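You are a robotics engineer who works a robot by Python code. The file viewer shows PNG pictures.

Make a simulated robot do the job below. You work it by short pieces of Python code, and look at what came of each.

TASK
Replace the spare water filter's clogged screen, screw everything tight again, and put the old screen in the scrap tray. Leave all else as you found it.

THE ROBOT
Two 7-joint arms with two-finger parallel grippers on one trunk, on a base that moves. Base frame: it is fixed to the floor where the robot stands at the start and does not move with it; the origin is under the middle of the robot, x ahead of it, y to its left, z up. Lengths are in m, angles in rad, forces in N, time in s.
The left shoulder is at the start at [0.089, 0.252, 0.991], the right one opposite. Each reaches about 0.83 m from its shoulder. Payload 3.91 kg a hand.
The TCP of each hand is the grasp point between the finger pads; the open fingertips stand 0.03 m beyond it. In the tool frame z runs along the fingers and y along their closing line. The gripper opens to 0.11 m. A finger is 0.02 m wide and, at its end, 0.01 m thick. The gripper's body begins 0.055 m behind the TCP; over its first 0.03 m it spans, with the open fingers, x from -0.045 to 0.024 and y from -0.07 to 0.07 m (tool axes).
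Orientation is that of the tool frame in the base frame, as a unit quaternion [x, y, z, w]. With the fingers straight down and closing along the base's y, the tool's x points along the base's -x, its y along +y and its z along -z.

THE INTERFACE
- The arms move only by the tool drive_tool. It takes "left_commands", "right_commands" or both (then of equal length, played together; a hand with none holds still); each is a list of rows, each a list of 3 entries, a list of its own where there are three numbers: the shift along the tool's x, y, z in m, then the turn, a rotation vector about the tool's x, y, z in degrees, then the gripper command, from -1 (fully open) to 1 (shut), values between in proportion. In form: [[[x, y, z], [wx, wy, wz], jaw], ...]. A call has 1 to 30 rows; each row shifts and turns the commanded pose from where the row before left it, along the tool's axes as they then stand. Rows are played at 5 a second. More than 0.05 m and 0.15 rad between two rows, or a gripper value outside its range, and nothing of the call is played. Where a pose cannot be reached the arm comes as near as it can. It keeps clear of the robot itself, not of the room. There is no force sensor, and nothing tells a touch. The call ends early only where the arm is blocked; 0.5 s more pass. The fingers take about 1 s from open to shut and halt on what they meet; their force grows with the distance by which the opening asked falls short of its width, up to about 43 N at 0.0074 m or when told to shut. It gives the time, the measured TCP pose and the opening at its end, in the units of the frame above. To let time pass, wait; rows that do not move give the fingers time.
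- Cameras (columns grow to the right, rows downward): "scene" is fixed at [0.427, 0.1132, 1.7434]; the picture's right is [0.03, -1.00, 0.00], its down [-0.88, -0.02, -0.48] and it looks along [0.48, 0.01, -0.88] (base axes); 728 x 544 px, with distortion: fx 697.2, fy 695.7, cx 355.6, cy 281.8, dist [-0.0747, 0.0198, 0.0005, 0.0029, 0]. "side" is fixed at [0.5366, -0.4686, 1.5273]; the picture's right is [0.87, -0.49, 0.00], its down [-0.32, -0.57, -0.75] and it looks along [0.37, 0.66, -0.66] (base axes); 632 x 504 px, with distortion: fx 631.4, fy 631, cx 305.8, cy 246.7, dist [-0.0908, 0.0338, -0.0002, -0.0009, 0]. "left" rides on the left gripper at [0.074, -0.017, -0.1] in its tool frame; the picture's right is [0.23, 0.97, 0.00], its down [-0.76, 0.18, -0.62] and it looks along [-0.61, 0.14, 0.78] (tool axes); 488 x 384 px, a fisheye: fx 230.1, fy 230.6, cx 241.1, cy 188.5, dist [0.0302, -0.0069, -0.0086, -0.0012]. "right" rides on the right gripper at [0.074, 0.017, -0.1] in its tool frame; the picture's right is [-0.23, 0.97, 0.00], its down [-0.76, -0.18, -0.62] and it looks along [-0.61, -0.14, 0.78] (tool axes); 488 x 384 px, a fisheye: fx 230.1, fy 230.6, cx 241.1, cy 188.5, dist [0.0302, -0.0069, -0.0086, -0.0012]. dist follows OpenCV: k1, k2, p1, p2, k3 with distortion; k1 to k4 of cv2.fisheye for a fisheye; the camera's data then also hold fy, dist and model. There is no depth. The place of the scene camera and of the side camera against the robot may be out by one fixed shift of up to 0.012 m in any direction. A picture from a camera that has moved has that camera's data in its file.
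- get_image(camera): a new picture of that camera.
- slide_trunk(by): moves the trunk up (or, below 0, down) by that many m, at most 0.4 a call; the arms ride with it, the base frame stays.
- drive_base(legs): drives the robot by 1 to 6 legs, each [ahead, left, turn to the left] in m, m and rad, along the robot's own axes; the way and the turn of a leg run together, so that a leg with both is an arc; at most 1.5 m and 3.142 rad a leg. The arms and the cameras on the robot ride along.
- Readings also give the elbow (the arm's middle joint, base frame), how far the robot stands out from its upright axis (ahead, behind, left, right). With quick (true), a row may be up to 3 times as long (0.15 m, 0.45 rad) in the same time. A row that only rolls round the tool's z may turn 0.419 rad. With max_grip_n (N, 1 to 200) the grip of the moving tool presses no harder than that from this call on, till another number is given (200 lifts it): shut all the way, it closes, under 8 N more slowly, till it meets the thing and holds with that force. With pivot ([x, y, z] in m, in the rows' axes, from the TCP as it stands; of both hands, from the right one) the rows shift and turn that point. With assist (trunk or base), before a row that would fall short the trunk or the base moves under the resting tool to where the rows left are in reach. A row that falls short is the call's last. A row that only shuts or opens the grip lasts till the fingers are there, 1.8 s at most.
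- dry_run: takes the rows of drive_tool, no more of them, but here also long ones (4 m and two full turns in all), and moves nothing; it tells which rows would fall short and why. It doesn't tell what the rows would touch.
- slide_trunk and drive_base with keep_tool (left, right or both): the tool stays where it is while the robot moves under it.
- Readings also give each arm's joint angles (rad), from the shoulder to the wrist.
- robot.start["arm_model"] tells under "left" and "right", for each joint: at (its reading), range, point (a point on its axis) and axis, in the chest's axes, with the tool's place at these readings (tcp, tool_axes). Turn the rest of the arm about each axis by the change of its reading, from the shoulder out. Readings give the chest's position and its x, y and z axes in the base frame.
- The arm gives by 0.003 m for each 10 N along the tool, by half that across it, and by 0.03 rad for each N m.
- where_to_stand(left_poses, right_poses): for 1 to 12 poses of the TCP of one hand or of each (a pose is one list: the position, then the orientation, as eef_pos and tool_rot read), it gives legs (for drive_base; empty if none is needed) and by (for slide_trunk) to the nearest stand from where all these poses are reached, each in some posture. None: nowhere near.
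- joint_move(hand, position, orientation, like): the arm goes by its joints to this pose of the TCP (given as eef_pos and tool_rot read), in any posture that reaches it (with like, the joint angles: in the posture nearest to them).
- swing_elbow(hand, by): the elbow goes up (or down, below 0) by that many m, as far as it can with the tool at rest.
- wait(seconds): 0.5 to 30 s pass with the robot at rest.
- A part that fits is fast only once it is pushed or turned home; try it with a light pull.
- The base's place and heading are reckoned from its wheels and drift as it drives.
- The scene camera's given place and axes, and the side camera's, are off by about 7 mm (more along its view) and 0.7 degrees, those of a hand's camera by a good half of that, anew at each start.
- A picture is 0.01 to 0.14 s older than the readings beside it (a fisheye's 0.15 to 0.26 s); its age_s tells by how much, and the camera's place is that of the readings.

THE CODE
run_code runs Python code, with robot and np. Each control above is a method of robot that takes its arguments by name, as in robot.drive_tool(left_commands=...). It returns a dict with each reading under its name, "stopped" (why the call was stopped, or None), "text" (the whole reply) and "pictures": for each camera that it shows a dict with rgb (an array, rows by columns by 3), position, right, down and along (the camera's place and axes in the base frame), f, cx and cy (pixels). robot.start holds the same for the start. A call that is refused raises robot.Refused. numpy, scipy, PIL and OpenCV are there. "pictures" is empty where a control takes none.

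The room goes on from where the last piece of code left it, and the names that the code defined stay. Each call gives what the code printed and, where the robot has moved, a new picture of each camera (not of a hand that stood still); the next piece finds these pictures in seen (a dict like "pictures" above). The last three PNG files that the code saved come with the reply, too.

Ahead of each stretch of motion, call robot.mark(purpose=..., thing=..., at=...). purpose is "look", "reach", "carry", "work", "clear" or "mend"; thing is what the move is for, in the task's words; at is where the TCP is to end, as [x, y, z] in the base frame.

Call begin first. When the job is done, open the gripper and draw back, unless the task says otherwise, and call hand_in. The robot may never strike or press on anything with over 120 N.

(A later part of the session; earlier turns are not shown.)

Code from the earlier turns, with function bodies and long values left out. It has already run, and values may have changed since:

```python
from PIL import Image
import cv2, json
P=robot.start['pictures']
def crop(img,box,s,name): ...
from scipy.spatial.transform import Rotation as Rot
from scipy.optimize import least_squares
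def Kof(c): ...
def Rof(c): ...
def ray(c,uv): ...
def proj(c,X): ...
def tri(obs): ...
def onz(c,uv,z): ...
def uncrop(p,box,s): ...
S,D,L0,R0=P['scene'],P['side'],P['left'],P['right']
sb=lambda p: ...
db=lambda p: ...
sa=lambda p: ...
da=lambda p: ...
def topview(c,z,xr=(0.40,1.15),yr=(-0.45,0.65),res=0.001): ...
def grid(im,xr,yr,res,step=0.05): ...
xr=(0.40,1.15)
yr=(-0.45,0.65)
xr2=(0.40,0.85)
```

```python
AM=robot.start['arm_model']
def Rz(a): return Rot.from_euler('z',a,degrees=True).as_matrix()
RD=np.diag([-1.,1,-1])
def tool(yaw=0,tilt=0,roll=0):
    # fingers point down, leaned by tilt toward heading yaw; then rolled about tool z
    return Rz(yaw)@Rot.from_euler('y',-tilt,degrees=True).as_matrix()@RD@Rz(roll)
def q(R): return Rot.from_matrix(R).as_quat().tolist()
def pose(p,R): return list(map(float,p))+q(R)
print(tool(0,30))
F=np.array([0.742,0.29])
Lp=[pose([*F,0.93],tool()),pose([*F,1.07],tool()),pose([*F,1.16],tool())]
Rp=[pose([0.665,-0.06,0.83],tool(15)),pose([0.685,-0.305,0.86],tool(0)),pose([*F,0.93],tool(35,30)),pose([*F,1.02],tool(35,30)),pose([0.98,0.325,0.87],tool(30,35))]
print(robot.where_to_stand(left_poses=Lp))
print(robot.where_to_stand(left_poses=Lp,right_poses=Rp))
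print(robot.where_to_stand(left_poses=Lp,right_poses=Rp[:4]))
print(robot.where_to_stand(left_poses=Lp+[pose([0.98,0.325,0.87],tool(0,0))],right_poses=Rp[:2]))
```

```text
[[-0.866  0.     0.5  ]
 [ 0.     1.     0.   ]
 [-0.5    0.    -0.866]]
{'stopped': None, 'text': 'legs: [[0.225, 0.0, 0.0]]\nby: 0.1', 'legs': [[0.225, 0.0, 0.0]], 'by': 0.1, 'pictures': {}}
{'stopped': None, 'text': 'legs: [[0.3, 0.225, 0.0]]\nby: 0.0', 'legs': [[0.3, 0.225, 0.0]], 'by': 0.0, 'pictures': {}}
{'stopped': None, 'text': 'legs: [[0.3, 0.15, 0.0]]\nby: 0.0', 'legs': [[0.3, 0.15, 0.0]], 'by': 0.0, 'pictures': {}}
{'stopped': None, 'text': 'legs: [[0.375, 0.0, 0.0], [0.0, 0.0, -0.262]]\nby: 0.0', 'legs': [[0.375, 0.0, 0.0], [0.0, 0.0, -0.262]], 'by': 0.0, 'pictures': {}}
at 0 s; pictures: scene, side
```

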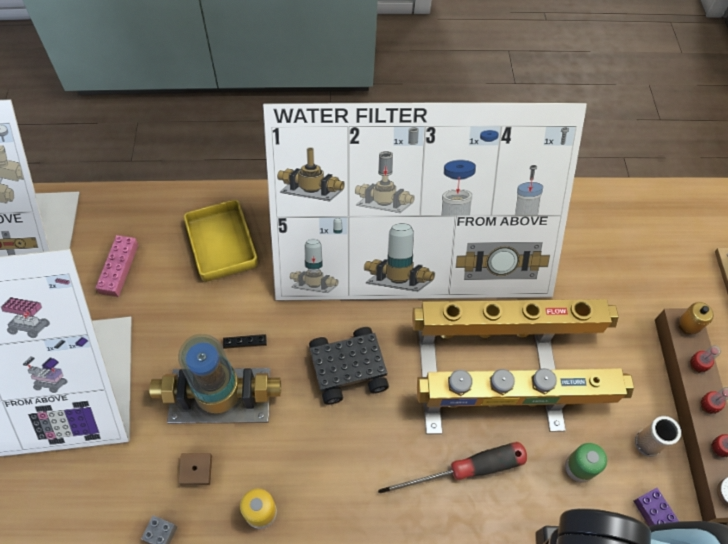

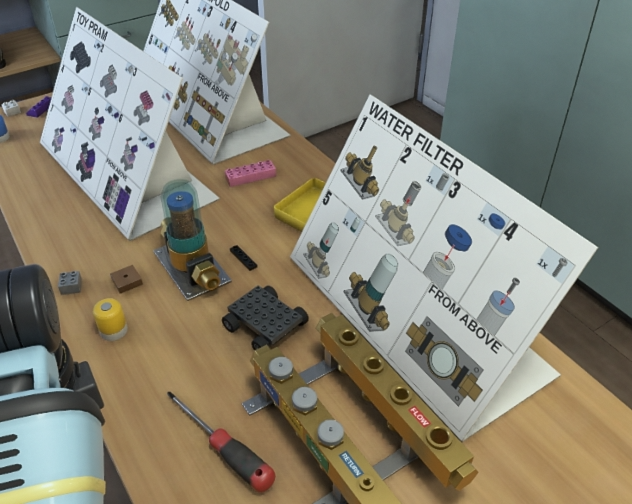

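```python
ARM={}
for h in ('left','right'):
    m=AM[h]; ARM[h]=dict(at=np.array(m['at']),rng=np.array(m['range']),pt=np.array(m['point']),ax=np.array(m['axis'])/np.linalg.norm(m['axis'],axis=1)[:,None],tcp=np.array(m['tcp']),R=np.array(m['tool_axes']).T)
def rodr(a,t):
    K=np.array([[0,-a[2],a[1]],[a[2],0,-a[0]],[-a[1],a[0],0]]); return np.eye(3)+np.sin(t)*K+(1-np.cos(t))*K@K
def fk(h,j,ch):
    m=ARM[h]; R=ch[1].copy(); t=np.array(ch[0],float); pts=[];axs=[]
    for i in range(7):
        pts.append(R@m['pt'][i]+t); axs.append(R@m['ax'][i])
        Ri=rodr(m['ax'][i],j[i]-m['at'][i]); t=t+R@(m['pt'][i]-Ri@m['pt'][i]); R=R@Ri
    return R@m['tcp']+t,R@m['R'],np.array(pts),np.array(axs)
def chest(r): return (np.array(r['chest position']),np.array(r['chest axes']).T)
st=robot.start
for h in ('left','right'):
    p,R,pts,axs=fk(h,st[h+'_joint angles'],chest(st)); print(p,st[h+'_eef_pos']); print(R); print(pts)
def ik(h,p,R,ch,j0,w=0.02):
    m=ARM[h]
    def f(j):
        pp,RR,_,_=fk(h,j,ch)
        return np.r_[(pp-p)*10,Rot.from_matrix(R.T@RR).as_rotvec()*3,(j-j0)*w]
    j0=np.array(j0,float)
    s=least_squares(f,np.clip(j0,m['rng'][:,0]+0.031,m['rng'][:,1]-0.031),bounds=(m['rng'][:,0]+0.03,m['rng'][:,1]-0.03))
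    return s.x,np.linalg.norm(s.fun[:3])/10,np.linalg.norm(s.fun[3:6])/3
for by in (0.15,0.2,0.25):
  ch=(np.array([0.0738+0.28,0.2,1.004+by]),chest(st)[1])
  print('by',by)
  for nm,h,p,R in [('bowl','left',[*F,0.93],tool()),('sd','left',[*F,1.12],tool()),('sdhi','left',[*F,1.18],tool()),('pick','right',[0.665,-0.06,0.83],tool(15)),('new','right',[0.685,-0.305,0.86],tool(0)),('cap','right',[*F,0.93],tool(35,0)),('tray','right',[0.98,0.325,0.87],tool(30,35))]:
    j,e1,e2=ik(h,np.array(p),R,ch,st[h+'_joint angles']); print(nm,j,'%.4f %.4f'%(e1,e2),fk(h,j,ch)[2][3])
```

```text
[0.3933 0.3795 1.0288] [0.3927, 0.3801, 1.0277]
[[-1.     -0.0037  0.0016]
 [-0.0036  1.      0.0014]
 [-0.0016  0.0014 -1.    ]]
[[0.0899 0.1815 0.9922]
 [0.0899 0.2515 0.9922]
 [0.0961 0.3403 1.0374]
 [0.1373 0.5398 1.1542]
 [0.2277 0.5029 1.1864]
 [0.393  0.3793 1.2188]
 [0.3931 0.3793 1.1638]]
[ 0.4908 -0.09    0.99  ] [0.4908, -0.089, 0.9889]
[[-1.     -0.0006  0.0016]
 [-0.0007  1.     -0.0017]
 [-0.0016 -0.0017 -1.    ]]
[[ 0.0899 -0.1825  0.9922]
 [ 0.0899 -0.2525  0.9922]
 [ 0.1815 -0.2903  1.0039]
 [ 0.4042 -0.3533  1.0444]
 [ 0.4511 -0.2746  1.0913]
 [ 0.4904 -0.0897  1.18  ]
 [ 0.4905 -0.0898  1.125 ]]
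by 0.15
bowl [-0.9974  2.5356  1.5688  2.0278  1.5078 -1.5179  1.4224] 0.0202 0.0426 [0.66   0.6169 1.1251]
sd [-0.5113  2.5356  1.5695  1.9274  1.9808 -1.6142  1.3424] 0.0277 0.0582 [0.6344 0.6169 1.2627]
sdhi [-0.3836  2.5356  1.5699  1.8514  2.0954 -1.6657  1.2904] 0.0353 0.0738 [0.6169 0.6169 1.2954]
pick [ 1.785   1.0977 -1.5419  2.2914 -1.942   1.4409 -2.188 ] 0.0000 0.0001 [ 0.5333 -0.3346  1.0706]
new [ 1.9183  1.5706 -1.5708  1.9292 -1.6731  1.3048 -2.7692] 0.0000 0.0001 [ 0.3988 -0.3848  1.1337]
cap [ 2.0605 -0.0216 -1.4785  1.5187 -1.7184  1.6575 -2.2251] 0.0000 0.0000 [ 0.699  -0.0149  1.0978]
tray [ 1.9971 -0.1967 -1.6119  0.7321 -2.0156  0.8759 -2.5895] 0.0001 0.0001 [0.6834 0.0424 1.0755]
by 0.2
bowl [-1.1219  2.5356  1.5596  2.0095  1.381  -1.4858  1.4085] 0.0214 0.0449 [0.6556 0.6169 1.139 ]
sd [-0.6294  2.5356  1.5692  1.9775  1.8692 -1.5802  1.3804] 0.0236 0.0497 [0.6467 0.6169 1.2807]
sdhi [-0.4889  2.5356  1.5696  1.9158  2.0014 -1.622   1.334 ] 0.0287 0.0603 [0.6316 0.6169 1.3185]
pick [ 1.7154  1.0613 -1.6179  2.2104 -2.053   1.344  -2.1925] 0.0000 0.0001 [ 0.5358 -0.3279  1.1027]
new [ 1.827   1.5197 -1.6208  1.8719 -1.7236  1.1718 -2.7579] 0.0000 0.0001 [ 0.413  -0.3828  1.1736]
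cap [ 1.9893 -0.0208 -1.5458  1.4951 -1.7858  1.5834 -2.2405] 0.0000 0.0000 [ 0.6946 -0.0151  1.1225]
tray [ 1.9154 -0.2588 -1.6489  0.5811 -2.0048  0.7754 -2.652 ] 0.0001 0.0001 [0.6704 0.0621 1.1009]
by 0.25
bowl [-1.1219  2.5356  1.4178  1.9792  1.3219 -1.3446  1.4072] 0.0261 0.0534 [0.6547 0.6172 1.1848]
sd [-0.7564  2.5356  1.569   2.0121  1.7456 -1.5544  1.4086] 0.0212 0.0447 [0.6557 0.6169 1.2949]
sdhi [-0.605   2.5356  1.5693  1.9687  1.8926 -1.5863  1.3734] 0.0242 0.0511 [0.6445 0.6169 1.3374]
pick [ 1.6475  1.0123 -1.6782  2.1065 -2.1433  1.2472 -2.1966] 0.0000 0.0001 [ 0.5396 -0.3184  1.1331]
new [ 1.7321  1.4514 -1.6553  1.7906 -1.7648  1.0478 -2.7477] 0.0000 0.0001 [ 0.4306 -0.3789  1.2085]
cap [ 1.9187 -0.028  -1.6099  1.446  -1.8492  1.5063 -2.2638] 0.0000 0.0000 [ 0.6881 -0.0127  1.148 ]
tray [ 1.8086 -0.3714 -1.5967  0.3143 -1.9938  0.6644 -2.8247] 0.0036 0.0044 [0.6459 0.0967 1.1265]
at 0 s; pictures: none, as the robot has not moved
```

```python
for x in (1.10,1.15,1.2,1.25,1.3,1.4):
    r=robot.where_to_stand(left_poses=[pose([x,0.45,1.1],tool(0,90))],right_poses=[pose([x,-0.05,1.1],tool(0,90))]); print(x,r['text'].replace('\n',' '))
for z in (1.3,1.45,1.6,1.75):
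    r=robot.where_to_stand(left_poses=[pose([1.1,0.45,z],tool(0,90))],right_poses=[pose([1.1,-0.05,z],tool(0,90))]); print('z',z,r['text'].replace('\n',' '))
for nm,a,b in [('WF TL',(264,104),(370,95)),('WF TR',(586,103),(599,247)),('WF BL',(276,299),(291,258)),('WF BR',(552,296),(466,436)),('pram TR',(70,250),(181,79)),('pram BR',(129,441),(129,238))]:
    print(nm,tri([(S,a),(D,b)]))
```

```text
1.1 legs: [[0.375, 0.0, 0.0]] by: 0.0
1.15 legs: [[0.375, 0.15, 0.0]] by: 0.0
1.2 legs: [[0.45, 0.075, 0.0]] by: 0.1
1.25 legs: [[0.45, 0.225, 0.0]] by: 0.1
1.3 legs: [[0.525, 0.0, 0.0]] by: 0.2
1.4 legs: None by: None
z 1.3 legs: [[0.375, 0.15, 0.0]] by: 0.1
z 1.45 legs: [[0.45, 0.075, 0.0]] by: 0.2
z 1.6 legs: [[0.525, 0.0, 0.0]] by: 0.2
z 1.75 legs: None by: None
WF TL (array([1.0478, 0.247 , 1.0716]), array([0.0002, 0.0002]))
WF TR (array([ 1.0738, -0.1718,  1.0668]), array([0.0056, 0.0056]))
WF BL (array([0.9063, 0.247 , 0.7981]), array([0., 0.]))
WF BR (array([ 0.9322, -0.1763,  0.7985]), array([0.009, 0.009]))
pram TR (array([0.8215, 0.4508, 1.0681]), array([0.004, 0.004]))
pram BR (array([0.678 , 0.4343, 0.7995]), array([0.001, 0.001]))
at 0 s; pictures: scene, side
```

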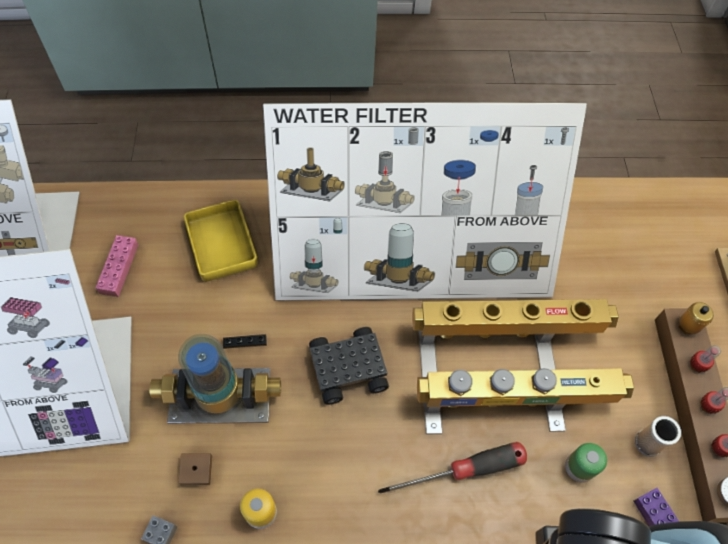

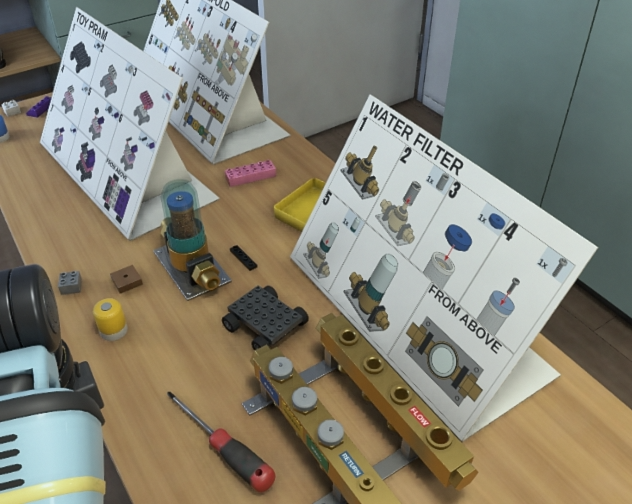

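```python
jL=np.array([1.9,1.0,1.4,1.8,1.6,1.6,0.0])
def Ry(a): return Rot.from_euler('y',a,degrees=True).as_matrix()
for bx,byy,hd in [(0.36,0.23,0),(0.38,0.23,0),(0.36,0.23,8)]:
 for by in (0.12,0.2):
  ch=(np.array([bx,byy,1.004+by]),Rz(hd)@Ry(25))
  print('chest',ch[0],hd)
  for nm,h,p,R in [('bowl','left',[*F,0.94],tool()),('sd','left',[*F,1.13],tool()),('sdhi','left',[*F,1.18],tool()),('pick','right',[0.665,-0.06,0.83],tool(-75)),('new','right',[0.685,-0.305,0.86],tool(0)),('cap','right',[*F,0.93],tool(35,0)),('tray','right',[0.98,0.325,0.87],tool(20,40))]:
    j,e1,e2=ik(h,np.array(p),R,ch,jL if h=='left' else st[h+'_joint angles']); print('  ',nm,j,'%.4f %.4f'%(e1,e2),fk(h,j,ch)[2][3])
```

```text
chest [0.36  0.23  1.124] 0
   bowl [ 2.3054 -0.3714  2.5356  0.7549  0.8298  1.6354  2.972 ] 0.1945 0.3846 [0.6877 0.3771 1.185 ]
   sd [ 2.2069  0.3374 -1.1818  1.7378 -1.2876  1.9771 -1.6449] 0.0001 0.0001 [0.6926 0.566  1.1909]
   sdhi [ 2.3634  0.3259 -1.2349  1.6262 -1.1764  1.9771 -1.7005] 0.0001 0.0002 [0.6786 0.5618 1.2379]
   pick [ 1.6447  1.2193 -1.525   2.344  -1.8669  1.4484 -0.6924] 0.0000 0.0001 [ 0.5121 -0.3241  1.0662]
   new [ 1.8833  1.633  -1.6529  1.8959 -1.6299  1.3735 -2.873 ] 0.0000 0.0001 [ 0.3869 -0.356   1.112 ]
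   cap [ 1.9273  0.0713 -1.4717  1.6473 -1.6434  1.6697 -2.1839] 0.0000 0.0000 [ 0.7114 -0.0159  1.0918]
   tray [ 1.8627 -0.048  -1.6732  1.0549 -2.2268  0.959  -2.1477] 0.0000 0.0000 [0.7052 0.0238 1.0649]
chest [0.36  0.23  1.204] 0
   bowl [ 2.1039 -0.3714  2.5356  0.7113  0.8477  1.4706  2.972 ] 0.1860 0.3898 [0.6953 0.3771 1.2016]
   sd [ 2.5779 -0.3714  2.5356  0.7803  0.7983  1.8374  2.972 ] 0.1896 0.3387 [0.6576 0.3771 1.3457]
   sdhi [ 2.6911 -0.3714  2.5356  0.7722  0.7831  1.9206  2.972 ] 0.1804 0.3080 [0.6388 0.3771 1.3763]
   pick [ 1.4542  1.1559 -1.5663  2.2225 -2.0629  1.3173 -0.7026] 0.0000 0.0001 [ 0.5157 -0.3145  1.1108]
   new [ 1.7337  1.5558 -1.7423  1.8137 -1.6893  1.1409 -2.8574] 0.0000 0.0001 [ 0.41   -0.3543  1.1813]
   cap [ 1.8151  0.0732 -1.5847  1.6196 -1.7633  1.5525 -2.203 ] 0.0000 0.0000 [ 0.706  -0.0164  1.1314]
   tray [ 1.7377 -0.1061 -1.7455  0.9022 -2.2995  0.8198 -2.1292] 0.0000 0.0000 [0.6927 0.0426 1.1033]
chest [0.38  0.23  1.124] 0
   bowl [ 2.6893 -0.3714  2.5356  1.8125  1.0903  1.2679  2.1824] 0.2067 0.4017 [0.6591 0.3771 1.2959]
   sd [ 2.203   0.3442 -1.1615  1.8064 -1.257   1.9771 -1.5755] 0.0001 0.0001 [0.7122 0.5684 1.1901]
   sdhi [ 2.3595  0.3357 -1.2082  1.6952 -1.1467  1.9771 -1.6311] 0.0001 0.0002 [0.698  0.5652 1.2372]
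   pick [ 1.6414  1.2545 -1.5465  2.4099 -1.8889  1.4413 -0.6578] 0.0000 0.0001 [ 0.5217 -0.329   1.069 ]
   new [ 1.9007  1.6919 -1.6773  1.9543 -1.6391  1.3693 -2.8729] 0.0000 0.0001 [ 0.3872 -0.356   1.1135]
   cap [ 1.9233  0.0749 -1.4723  1.7161 -1.6405  1.6738 -2.1189] 0.0000 0.0000 [ 0.7313 -0.0171  1.0905]
   tray [ 1.8608 -0.0114 -1.6733  1.1706 -2.2741  1.007  -2.0715] 0.0000 0.0000 [0.7266 0.0116 1.064 ]
chest [0.38  0.23  1.204] 0
   bowl [ 2.4102 -0.3714  2.5356  1.6185  1.1883  1.206   2.2285] 0.2023 0.4069 [0.6987 0.3771 1.297 ]
   sd [ 2.5986 -0.3714  2.5356  0.8144  0.7963  1.8539  2.972 ] 0.2045 0.3561 [0.6744 0.3771 1.3515]
   sdhi [ 2.3789 -0.3714  1.4352  2.4833  1.0864  1.9771  1.0208] 0.3267 0.5206 [0.6956 0.3889 1.3159]
   pick [ 1.4418  1.1877 -1.5893  2.2835 -2.0983  1.3111 -0.6643] 0.0000 0.0001 [ 0.5264 -0.3195  1.1135]
   new [ 1.7481  1.6101 -1.7743  1.8715 -1.7068  1.1273 -2.8505] 0.0000 0.0001 [ 0.4123 -0.3557  1.1855]
   cap [ 1.81    0.0784 -1.5906  1.6885 -1.77    1.5591 -2.1391] 0.0000 0.0000 [ 0.7257 -0.0182  1.1295]
   tray [ 1.7359 -0.0607 -1.745   1.0336 -2.3663  0.8763 -2.0408] 0.0000 0.0001 [0.715  0.0276 1.102 ]
chest [0.36  0.23  1.124] 8
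   bowl [ 2.1093 -0.3714  2.5356  0.2584  0.7949  1.7776  2.972 ] 0.1864 0.4342 [0.6715 0.4224 1.1233]
   sd [ 2.2059  0.1782 -1.1836  1.6067 -1.3415  1.9771 -1.7666] 0.0001 0.0001 [0.6589 0.5585 1.1923]
   sdhi [ 2.3574  0.1671 -1.2271  1.493  -1.228   1.9771 -1.823 ] 0.0001 0.0002 [0.6452 0.5524 1.2393]
   pick [ 1.6988  1.4274 -1.6397  2.4554 -1.8926  1.3715 -0.631 ] 0.0000 0.0001 [ 0.5305 -0.3288  1.0901]
   new [ 1.9629  1.8785 -1.7426  1.9815 -1.6448  1.3695 -2.8926] 0.0000 0.0001 [ 0.3863 -0.3501  1.1136]
   cap [ 1.91    0.2282 -1.4512  1.7796 -1.6435  1.6854 -2.0711] 0.0000 0.0000 [ 0.7459 -0.0169  1.087 ]
   tray [ 1.8539  0.1648 -1.6477  1.265  -2.3092  1.0454 -2.0224] 0.0000 0.0001 [0.7422 0.0039 1.0624]
chest [0.36  0.23  1.204] 8
   bowl [ 1.9226 -0.3714  2.5356  0.249   0.7842  1.6014  2.972 ] 0.1768 0.4352 [0.6675 0.4218 1.1443]
   sd [ 2.3857 -0.3714  2.5356  0.2994  0.8077  1.977   2.972 ] 0.1849 0.3891 [0.6575 0.4204 1.2896]
   sdhi [ 2.5208 -0.3714  2.5356  0.3871  0.8312  1.9771  2.972 ] 0.1860 0.3147 [0.6422 0.4182 1.3295]
   pick [ 1.4837  1.3384 -1.6813  2.325  -2.1074  1.2205 -0.6022] 0.0000 0.0001 [ 0.5461 -0.3184  1.1399]
   new [ 1.8072  1.7831 -1.8689  1.8983 -1.6981  1.0908 -2.8619] 0.0000 0.0001 [ 0.4165 -0.3511  1.1953]
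   cap [ 1.7996  0.2314 -1.5647  1.7521 -1.7769  1.5662 -2.0923] 0.0000 0.0000 [ 0.7402 -0.0187  1.1275]
   tray [ 1.734   0.1167 -1.7105  1.1371 -2.4088  0.9167 -1.9813] 0.0000 0.0001 [0.7317 0.0184 1.1014]
at 0 s; pictures: none, as the robot has not moved
```

```python
def show(r,keys=('time','stopped','left_eef_pos','left_tool_rot','left_width','left_joint angles','right_eef_pos','right_tool_rot','right_width','right_joint angles')):
    for k in keys: print(k,r.get(k))
robot.mark(purpose='reach',thing='water filter',at=[0.393,0.38,1.21])
r=robot.slide_trunk(by=0.18); print(r['text']); last=r
```

```text
time: 2.8
left_eef_pos: [0.3928, 0.3795, 1.2064]
left_tool_rot: [-0.001, 1.0, 0.001, 0.0]
left_width: 0.11
left_joint angles: [0.248, 2.204, 0.466, 1.88, 2.241, -1.595, 0.524]
left_elbow: [0.1129, 0.5133, 1.3688]
right_eef_pos: [0.4897, -0.0888, 1.1667]
right_tool_rot: [0.0, 1.0, 0.001, 0.0]
right_width: 0.1099
right_joint angles: [2.119, 0.353, -1.185, 1.538, -1.443, 2.007, -1.902]
right_elbow: [0.3722, -0.3442, 1.225]
trunk travel left (down, up): [-0.43, 0.084]
robot x, y, heading: [0.0048, -0.0005, 0.001]
stands out: [0.538, 0.28, 0.593, 0.416]
chest position: [0.0374, -0.0001, 1.1773]
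chest axes: [[0.917, 0.0, -0.3989], [0.0, 1.0, -0.0001], [0.3989, 0.0001, 0.917]]
at 3 s; pictures: scene, right, left, side
```

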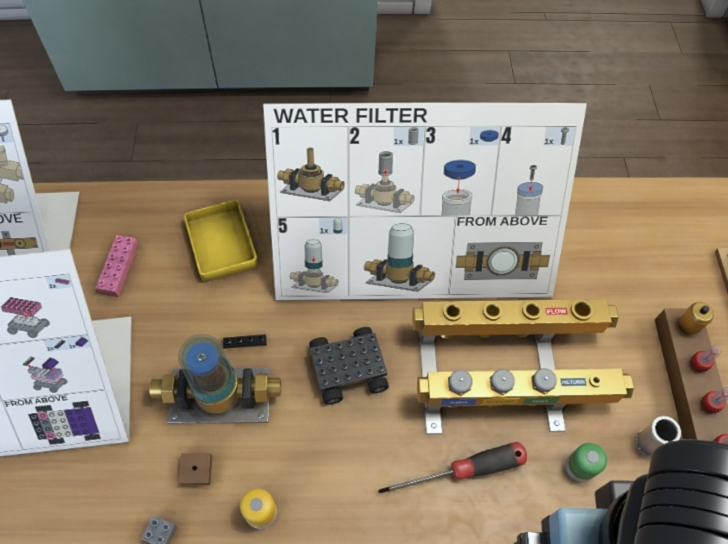

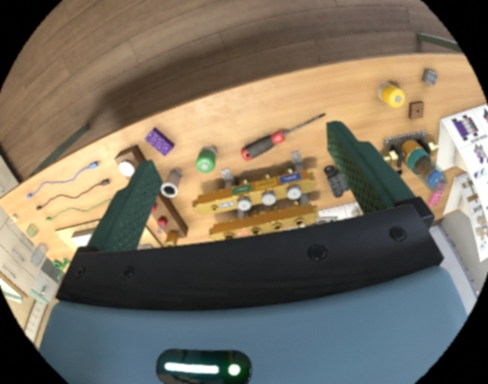

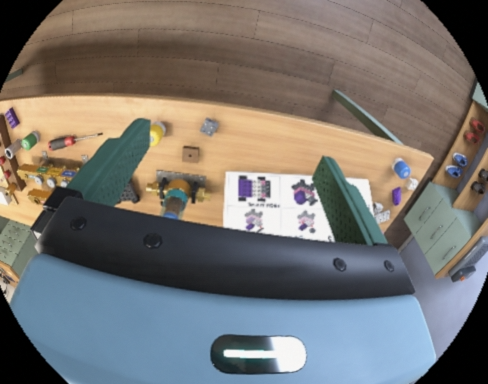

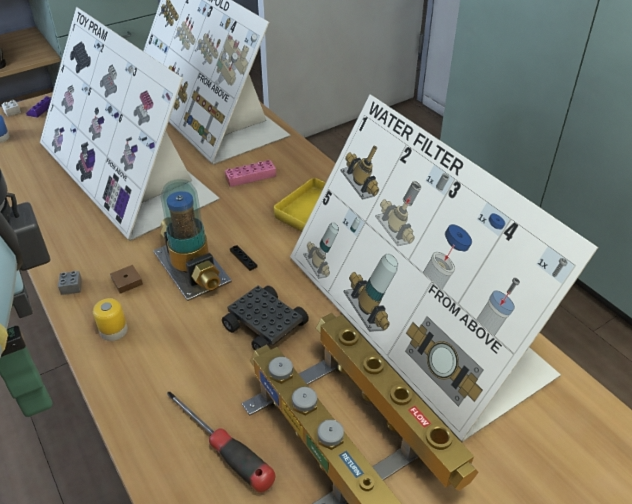

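```python
LOG=[]
def keep(name,r,pics=None):
    LOG.append(dict(name=name,r={k:v for k,v in r.items() if k not in('pictures','arm_model')},pics=dict(pics if pics is not None else r['pictures'])))
keep('start',robot.start); keep('up',last,seen)
robot.mark(purpose='reach',thing='water filter',at=[0.728,0.61,1.206])
r=robot.drive_base(legs=[[0.335,0.23,0.0]]); print(r['text']); last=r
```

```text
time: 5.8
left_eef_pos: [0.7237, 0.607, 1.2084]
left_tool_rot: [0.001, 1.0, 0.0, 0.002]
left_width: 0.11
left_joint angles: [0.251, 2.204, 0.466, 1.88, 2.241, -1.597, 0.524]
left_elbow: [0.4464, 0.7411, 1.3694]
right_eef_pos: [0.8201, 0.1384, 1.1689]
right_tool_rot: [0.003, 1.0, 0.001, 0.0]
right_width: 0.1099
right_joint angles: [2.121, 0.354, -1.183, 1.539, -1.442, 2.007, -1.901]
right_elbow: [0.6995, -0.1128, 1.2251]
trunk travel left (down, up): [-0.43, 0.085]
robot x, y, heading: [0.3258, 0.2279, -0.007]
stands out: [0.538, 0.28, 0.593, 0.416]
chest position: [0.3659, 0.2297, 1.1779]
chest axes: [[0.917, -0.004, -0.3989], [0.0042, 1.0, -0.0003], [0.3989, -0.0014, 0.917]]
at 6 s; pictures: scene, right, left, side
```

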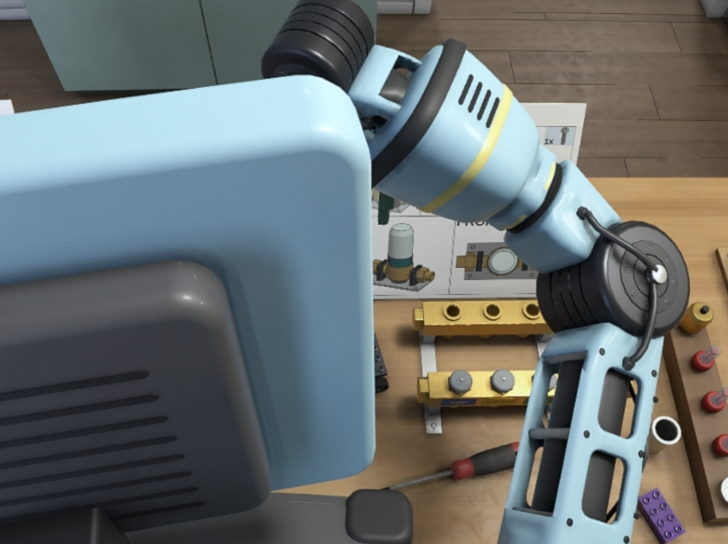

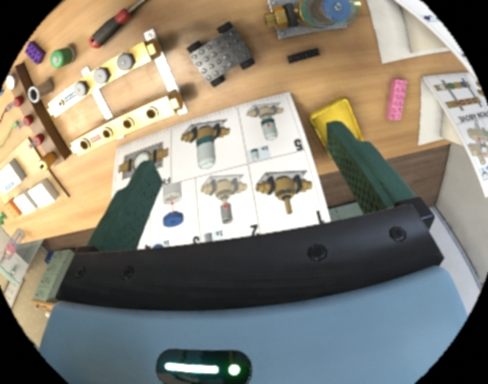

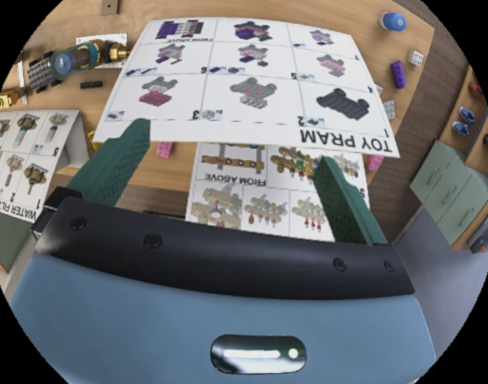

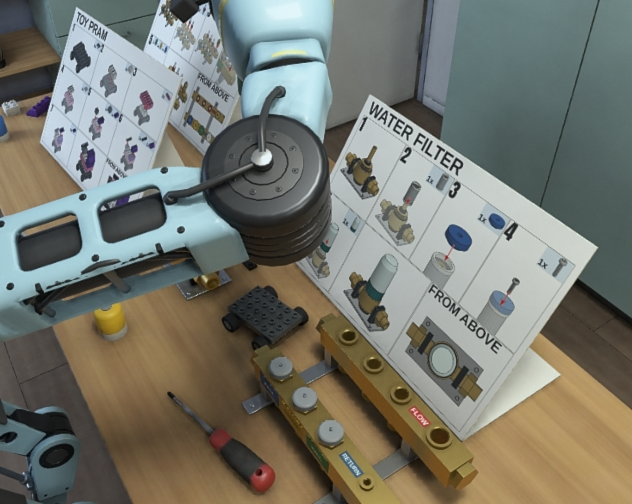

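```python
keep('drive',last,seen)
VIEWS={}
def addviews(e,frame='B'):
    for k,c in e['pics'].items():
        VIEWS[e['name']+':'+k]=dict(c=c,cam=k,frame=frame)
addviews(LOG[0],'A'); addviews(LOG[1],'A'); addviews(LOG[2],'B')
for k in list(VIEWS):
    if VIEWS[k]['cam'] in('scene','side') and not k.startswith('start'): del VIEWS[k]
CAL={k:np.zeros(6) for k in('scene','side','left','right')}; CAL['A']=np.zeros(6); VN={}
def cal(v,CAL_=None,vn=None):
    C=CAL if CAL_ is None else CAL_
    if isinstance(v,str):
        if vn is None: vn=VN.get(v)
        v=VIEWS[v]
    c=dict(v['c']); d=C[v['cam']].copy()
    if vn is not None: d=d+vn
    if 'R0' not in v: v['R0']=Rof(v['c'])
    R=v['R0']; p=c['position']+R@d[:3]; R=R@Rot.from_rotvec(d[3:]).as_matrix()
    if v['frame']=='A' and v['cam'] in('left','right'):
        Ra=Rot.from_rotvec(C['A'][3:]).as_matrix(); p=Ra@(p-[0.33,0.23,0])+[0.33,0.23,0]+C['A'][:3]; R=Ra@R
    c.update(position=p,right=R[:,0],down=R[:,1],along=R[:,2]); return c
def patch(c,X,n,half,res):
    n=np.array(n,float); n/=np.linalg.norm(n)
    up=np.array([1.,0,0]) if abs(n[2])>0.95 else np.array([0,0,1.]); up=up-n*(up@n); up/=np.linalg.norm(up); rt=np.cross(up,n)
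    m=int(round(half/res)); g=np.arange(-m,m+1)*res; V,U=np.meshgrid(g,g,indexing='ij')
    pts=X+U.reshape(-1,1)*rt-V.reshape(-1,1)*up
    uv=proj(c,pts).astype(np.float32)
    return cv2.remap(c['rgb'],uv[:,0].reshape(U.shape),uv[:,1].reshape(U.shape),cv2.INTER_CUBIC),rt,up
UP=(0,0,1)
FT={}
def addft(name,uv,z=None,n=UP,half=0.014,X=None,ref='start:scene'):
    if X is None: X=onz(cal(ref),uv,z)
    FT[name]=dict(X=np.array(X),n=n,half=half,obs={ref:np.array(uv,float)},ref=ref)
addft('block',sb((388,947)),0.805,half=0.018)
addft('yellow',(256,504),0.8365,half=0.014)
addft('green',(592,457),0.838,half=0.014)
addft('cap',sb((430,281)),0.941,half=0.018)
addft('m1',(461,380),0.87,half=0.02); addft('m2',(503,380),0.87,half=0.02); addft('m3',(545,378),0.87,half=0.02)
addft('ret',(573,381.5),0.85,half=0.02); addft('flow',(556,311),0.875,half=0.02)
addft('f1',(433.5,426),0.797,half=0.016); addft('f2',(556.5,423),0.797,half=0.016)
addft('black',(244.5,341),0.799,half=0.04)
addft('new',(666,430),0.86,half=0.022)
addft('pink',(116,263),0.812,half=0.03)
addft('car',(348,362),0.822,half=0.03)
addft('tip',sa((135,453)),0.795,half=0.02)
addft('pNR',sb((787,634)),0.797,half=0.014); addft('pNL',sb((266,639)),0.797,half=0.014)
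def sheet(names,views,half=0.045,res=0.0007,fn='a.png'):
    rows=[]
    for v in views:
        c=cal(v); row=[]
        for nm in names:
            f=FT[nm]; im,rt,up=patch(c,f['X'],f['n'],half,res); im=im.copy(); m=im.shape[0]//2
            cv2.drawMarker(im,(m,m),(255,0,255),cv2.MARKER_CROSS,7,1)
            if v in f['obs']:
                o,d=ray(c,f['obs'][v]); n=np.array(f['n']); Y=o+d*((f['X']-o)@n)/(d@n)-f['X']
                cv2.circle(im,(int(round(m+Y@rt/res)),int(round(m-Y@up/res))),5,(0,255,0),1)
            cv2.putText(im,nm,(2,11),0,0.4,(255,255,255),1); cv2.putText(im,v,(2,im.shape[0]-4),0,0.35,(0,255,255),1); row.append(im)
        rows.append(np.hstack(row))
    Image.fromarray(np.vstack(rows)).save(fn)
N=list(FT); sheet(N[:9],list(VIEWS)); sheet(N[9:],list(VIEWS),fn='b.png')
```

```text
at 6 s; pictures: a.png, b.png
```

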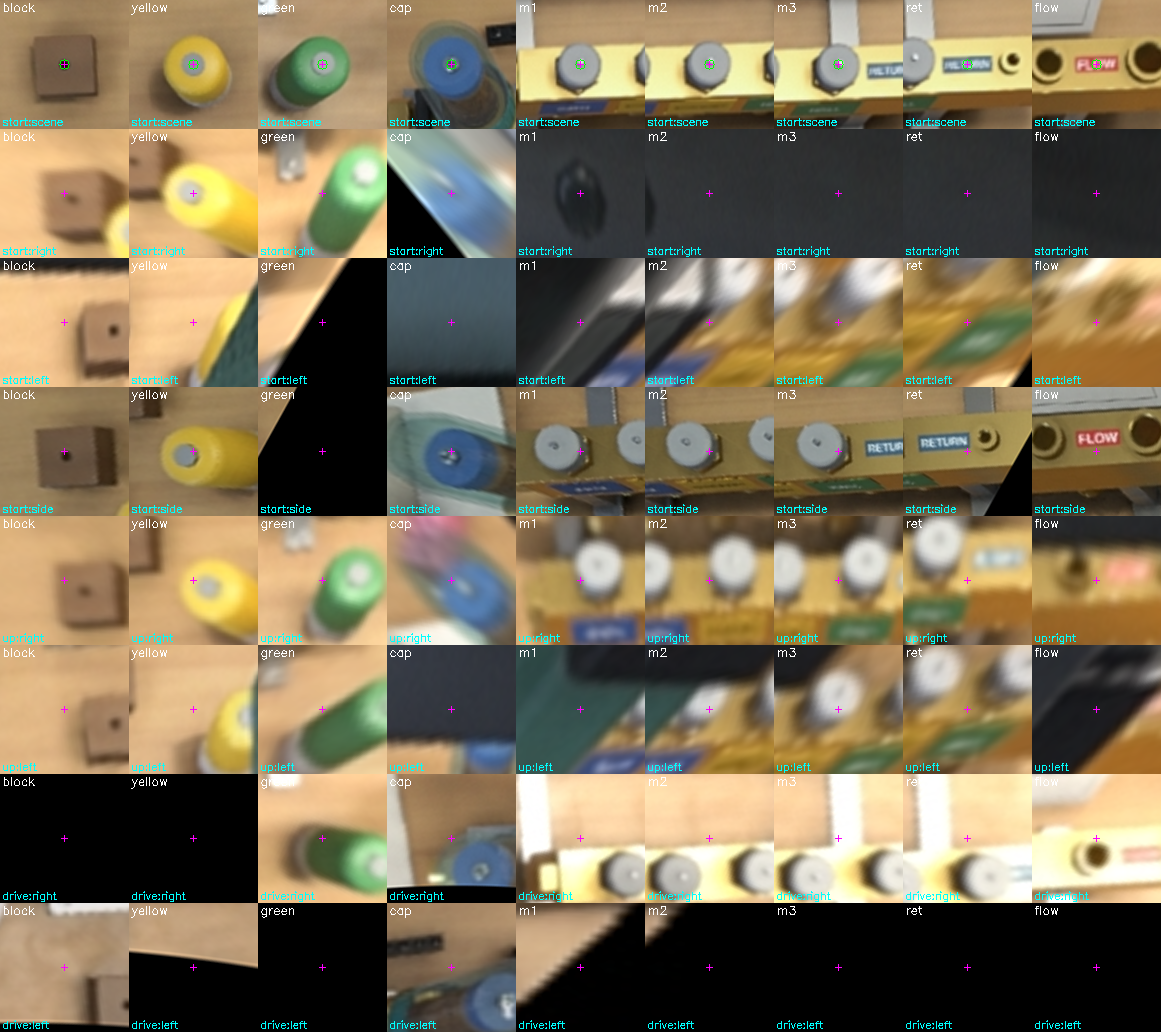

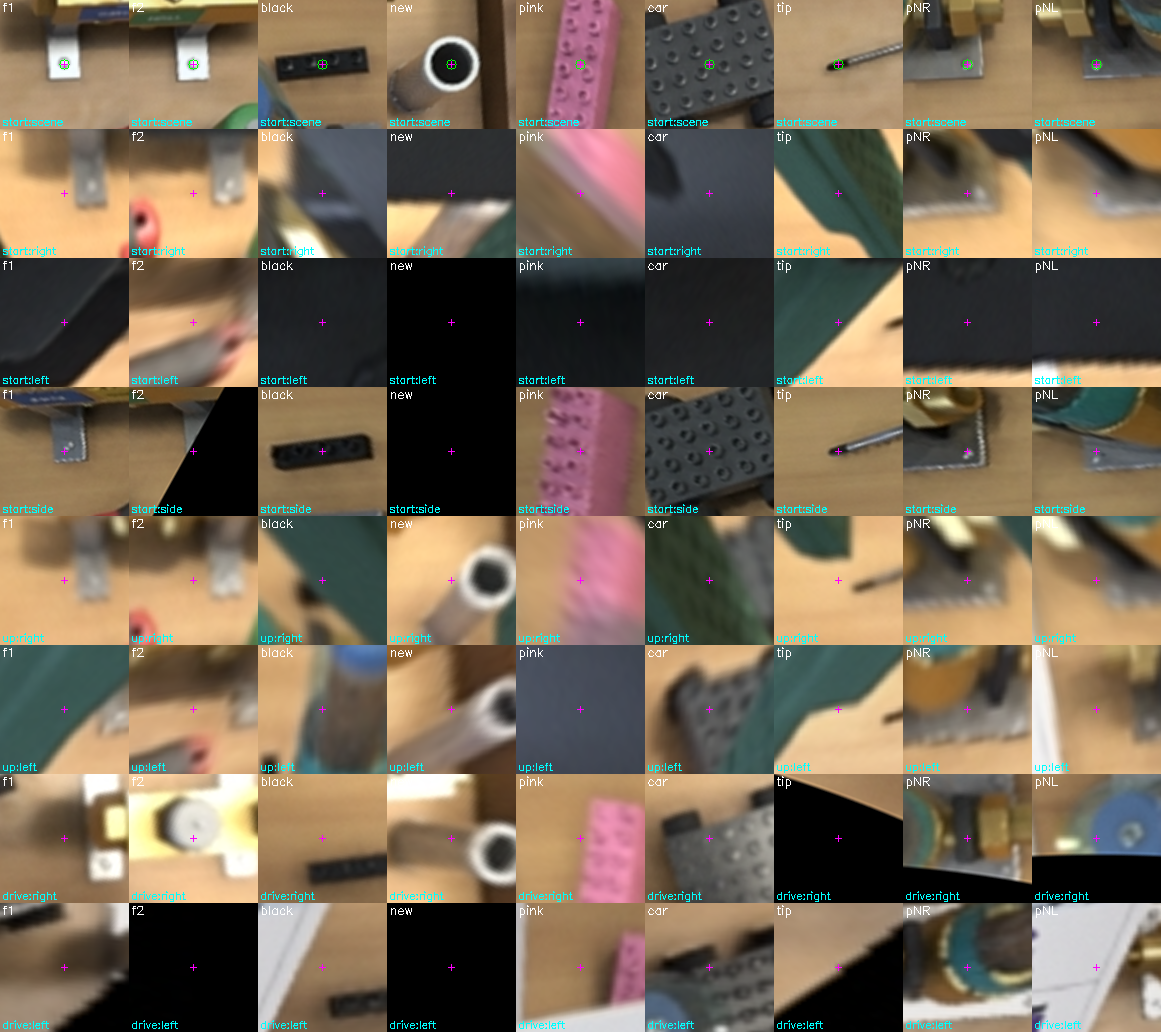

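```python
def pick(names,views,pts,half=0.045,res=0.0007):
    m=int(round(half/res)); T=2*m+1
    for (u,v) in pts:
        nm=names[int(u//T)]; vw=views[int(v//T)]; f=FT[nm]; c=cal(vw)
        _,rt,up=patch(c,f['X'],f['n'],res,res)
        f['obs'][vw]=proj(c,f['X']+rt*(u%T-m)*res-up*(v%T-m)*res)[0]
V0=list(VIEWS)
pick(N[:9],V0,[(71,199),(113,330),(66,456),(84,592),(115,723),(126,1006),(189,191),(184,455),(209,587),(248,717),(366,173),(358,574),(376,866),(449,455),(479,871),(508,1005),(555,444),(599,565),(633,874),(684,443),(733,562),(762,873),(812,443),(868,561),(838,694),(891,872),(943,441),(1000,557),(1097,438),(1127,570),(1143,854)])
pick(N[9:],V0,[(91,186),(70,445),(106,863),(227,183),(322,451),(487,577),(499,853),(839,451),(865,584),(968,454),(1098,457)])
EXTRA=[]
def BA(sig=0.5,verbose=True):
    cams=list(CAL); fs=[k for k in FT if len(FT[k]['obs'])>=2]
    hv=[v for v in VIEWS if VIEWS[v]['cam'] in('left','right') and any(v in FT[k]['obs'] for k in fs)]
    byv={v:[i for i,k in enumerate(fs) if v in FT[k]['obs']] for v in VIEWS}; byv={v:i for v,i in byv.items() if i}
    uvs={v:np.array([FT[fs[i]]['obs'][v] for i in ii]) for v,ii in byv.items()}
    x0=np.r_[np.concatenate([CAL[k] for k in cams]),np.concatenate([VN.get(v,np.zeros(6)) for v in hv]),np.concatenate([FT[k]['X'] for k in fs])]
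    pr={'scene':[.012]*3+[.012]*3,'side':[.012]*3+[.012]*3,'left':[.0025]*3+[.005]*3,'right':[.0025]*3+[.005]*3,'A':[.015,.015,.001,.002,.002,.02]}
    pv=np.array([.0003]*3+[.0012]*3); nc=6*len(cams); nv=6*len(hv)
    def un(x): return {k:x[6*i:6*i+6] for i,k in enumerate(cams)},{v:x[nc+6*i:nc+6*i+6] for i,v in enumerate(hv)},x[nc+nv:].reshape(-1,3)
    def f(x,det=False):
        C,vn,X=un(x); out=[]; dd={}
        for v,ii in byv.items():
            e=(proj(cal(VIEWS[v],C,vn.get(v)),X[ii])-uvs[v]); dd[v]=e; e=e/sig
            n=np.linalg.norm(e,axis=1,keepdims=True); e=e/np.sqrt(np.sqrt(1+(n/2)**2)); out.append(e.ravel())
        if det: return dd
        out+=[C[k]/np.array(pr[k]) for k in cams]+[vn[v]/pv for v in hv]
        for g in EXTRA: out.append(g(C,vn,dict(zip(fs,X))))
        return np.concatenate(out)
    s=least_squares(f,x0,x_scale=0.001,method='trf',max_nfev=25)
    C,vn,X=un(s.x); CAL.update({k:v.copy() for k,v in C.items()}); VN.update({k:v.copy() for k,v in vn.items()})
    sd=np.sqrt(np.diag(np.linalg.inv(s.jac.T@s.jac))); Cs,_,Xs=un(sd)
    for i,k in enumerate(fs): FT[k]['X']=X[i].copy(); FT[k]['sd']=Xs[i]
    if verbose:
        for k in cams: print(k,CAL[k],'+-',Cs[k])
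        for k in fs:
            if not k.startswith('_'): print(k,FT[k]['X'],FT[k]['sd'],len(FT[k]['obs']))
        dd=f(s.x,True)
        print({v:(len(e),round(float(np.sqrt((e**2).sum(1).mean())),2)) for v,e in dd.items()})
        print('outliers',[(v,fs[byv[v][i]],e[i].round(1).tolist()) for v,e in dd.items() for i in range(len(e)) if np.linalg.norm(e[i])>1.3])
    return f(s.x,True),byv,fs
_=BA()
sheet(N[:9],list(VIEWS)); sheet(N[9:],list(VIEWS),fn='b.png')
```

```text
scene [ 0.0132  0.0126 -0.0047 -0.0016  0.0062 -0.0192] +- [0.0056 0.0052 0.0037 0.0058 0.0059 0.004 ]
side [-0.0061  0.0166 -0.0071  0.0059 -0.0055  0.0046] +- [0.005  0.0055 0.0052 0.0057 0.0051 0.0048]
left [ 0.0008  0.0021  0.0007 -0.0025  0.0007  0.0005] +- [0.0022 0.0021 0.0021 0.0039 0.0041 0.0036]
right [-0.0003 -0.0007 -0.0001  0.0023  0.0021 -0.0002] +- [0.0021 0.002  0.002  0.0034 0.0035 0.0033]
A [-0.003   0.0001  0.0005 -0.001  -0.0007 -0.003 ] +- [0.0026 0.0025 0.0009 0.0018 0.0019 0.0043]
block [0.6215 0.3071 0.8244] [0.0024 0.0024 0.0031] 7
yellow [0.5721 0.2161 0.8626] [0.0024 0.0025 0.0029] 5
green [ 0.6486 -0.2071  0.8606] [0.0029 0.0035 0.0033] 4
cap [0.7267 0.2884 0.9549] [0.0022 0.0022 0.0027] 4
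m1 [ 0.7305 -0.0345  0.9051] [0.0025 0.0029 0.003 ] 4
m2 [ 0.7325 -0.0875  0.905 ] [0.0025 0.0031 0.0031] 4
m3 [ 0.7364 -0.1408  0.9059] [0.0027 0.0033 0.0032] 5
ret [ 0.7399 -0.1834  0.8894] [0.0028 0.0034 0.0034] 3
flow [ 0.8413 -0.1707  0.8904] [0.0029 0.0034 0.0033] 4
f1 [ 0.6967 -0.0098  0.8129] [0.0025 0.0029 0.0031] 4
f2 [ 0.7076 -0.1791  0.8118] [0.0031 0.0035 0.0039] 2
black [0.8096 0.2625 0.8162] [0.0027 0.0027 0.0038] 2
new [ 0.6851 -0.3057  0.8694] [0.0031 0.0041 0.0041] 3
tip [0.6068 0.057  0.8159] [0.0025 0.0028 0.0033] 3
pNR [0.6994 0.2277 0.816 ] [0.0025 0.0026 0.0034] 2
pNL [0.6921 0.347  0.8165] [0.0025 0.0027 0.0038] 2
{'start:scene': (16, 0.36), 'start:right': (5, 0.34), 'start:left': (1, 0.28), 'start:side': (13, 0.31), 'up:right': (10, 0.47), 'up:left': (3, 6.82), 'drive:right': (8, 0.7), 'drive:left': (2, 0.79)}
outliers [('up:left', 'm3', [-11.6, -2.2]), ('drive:right', 'm3', [-1.5, 0.7])]
at 6 s; pictures: a.png, b.png
```

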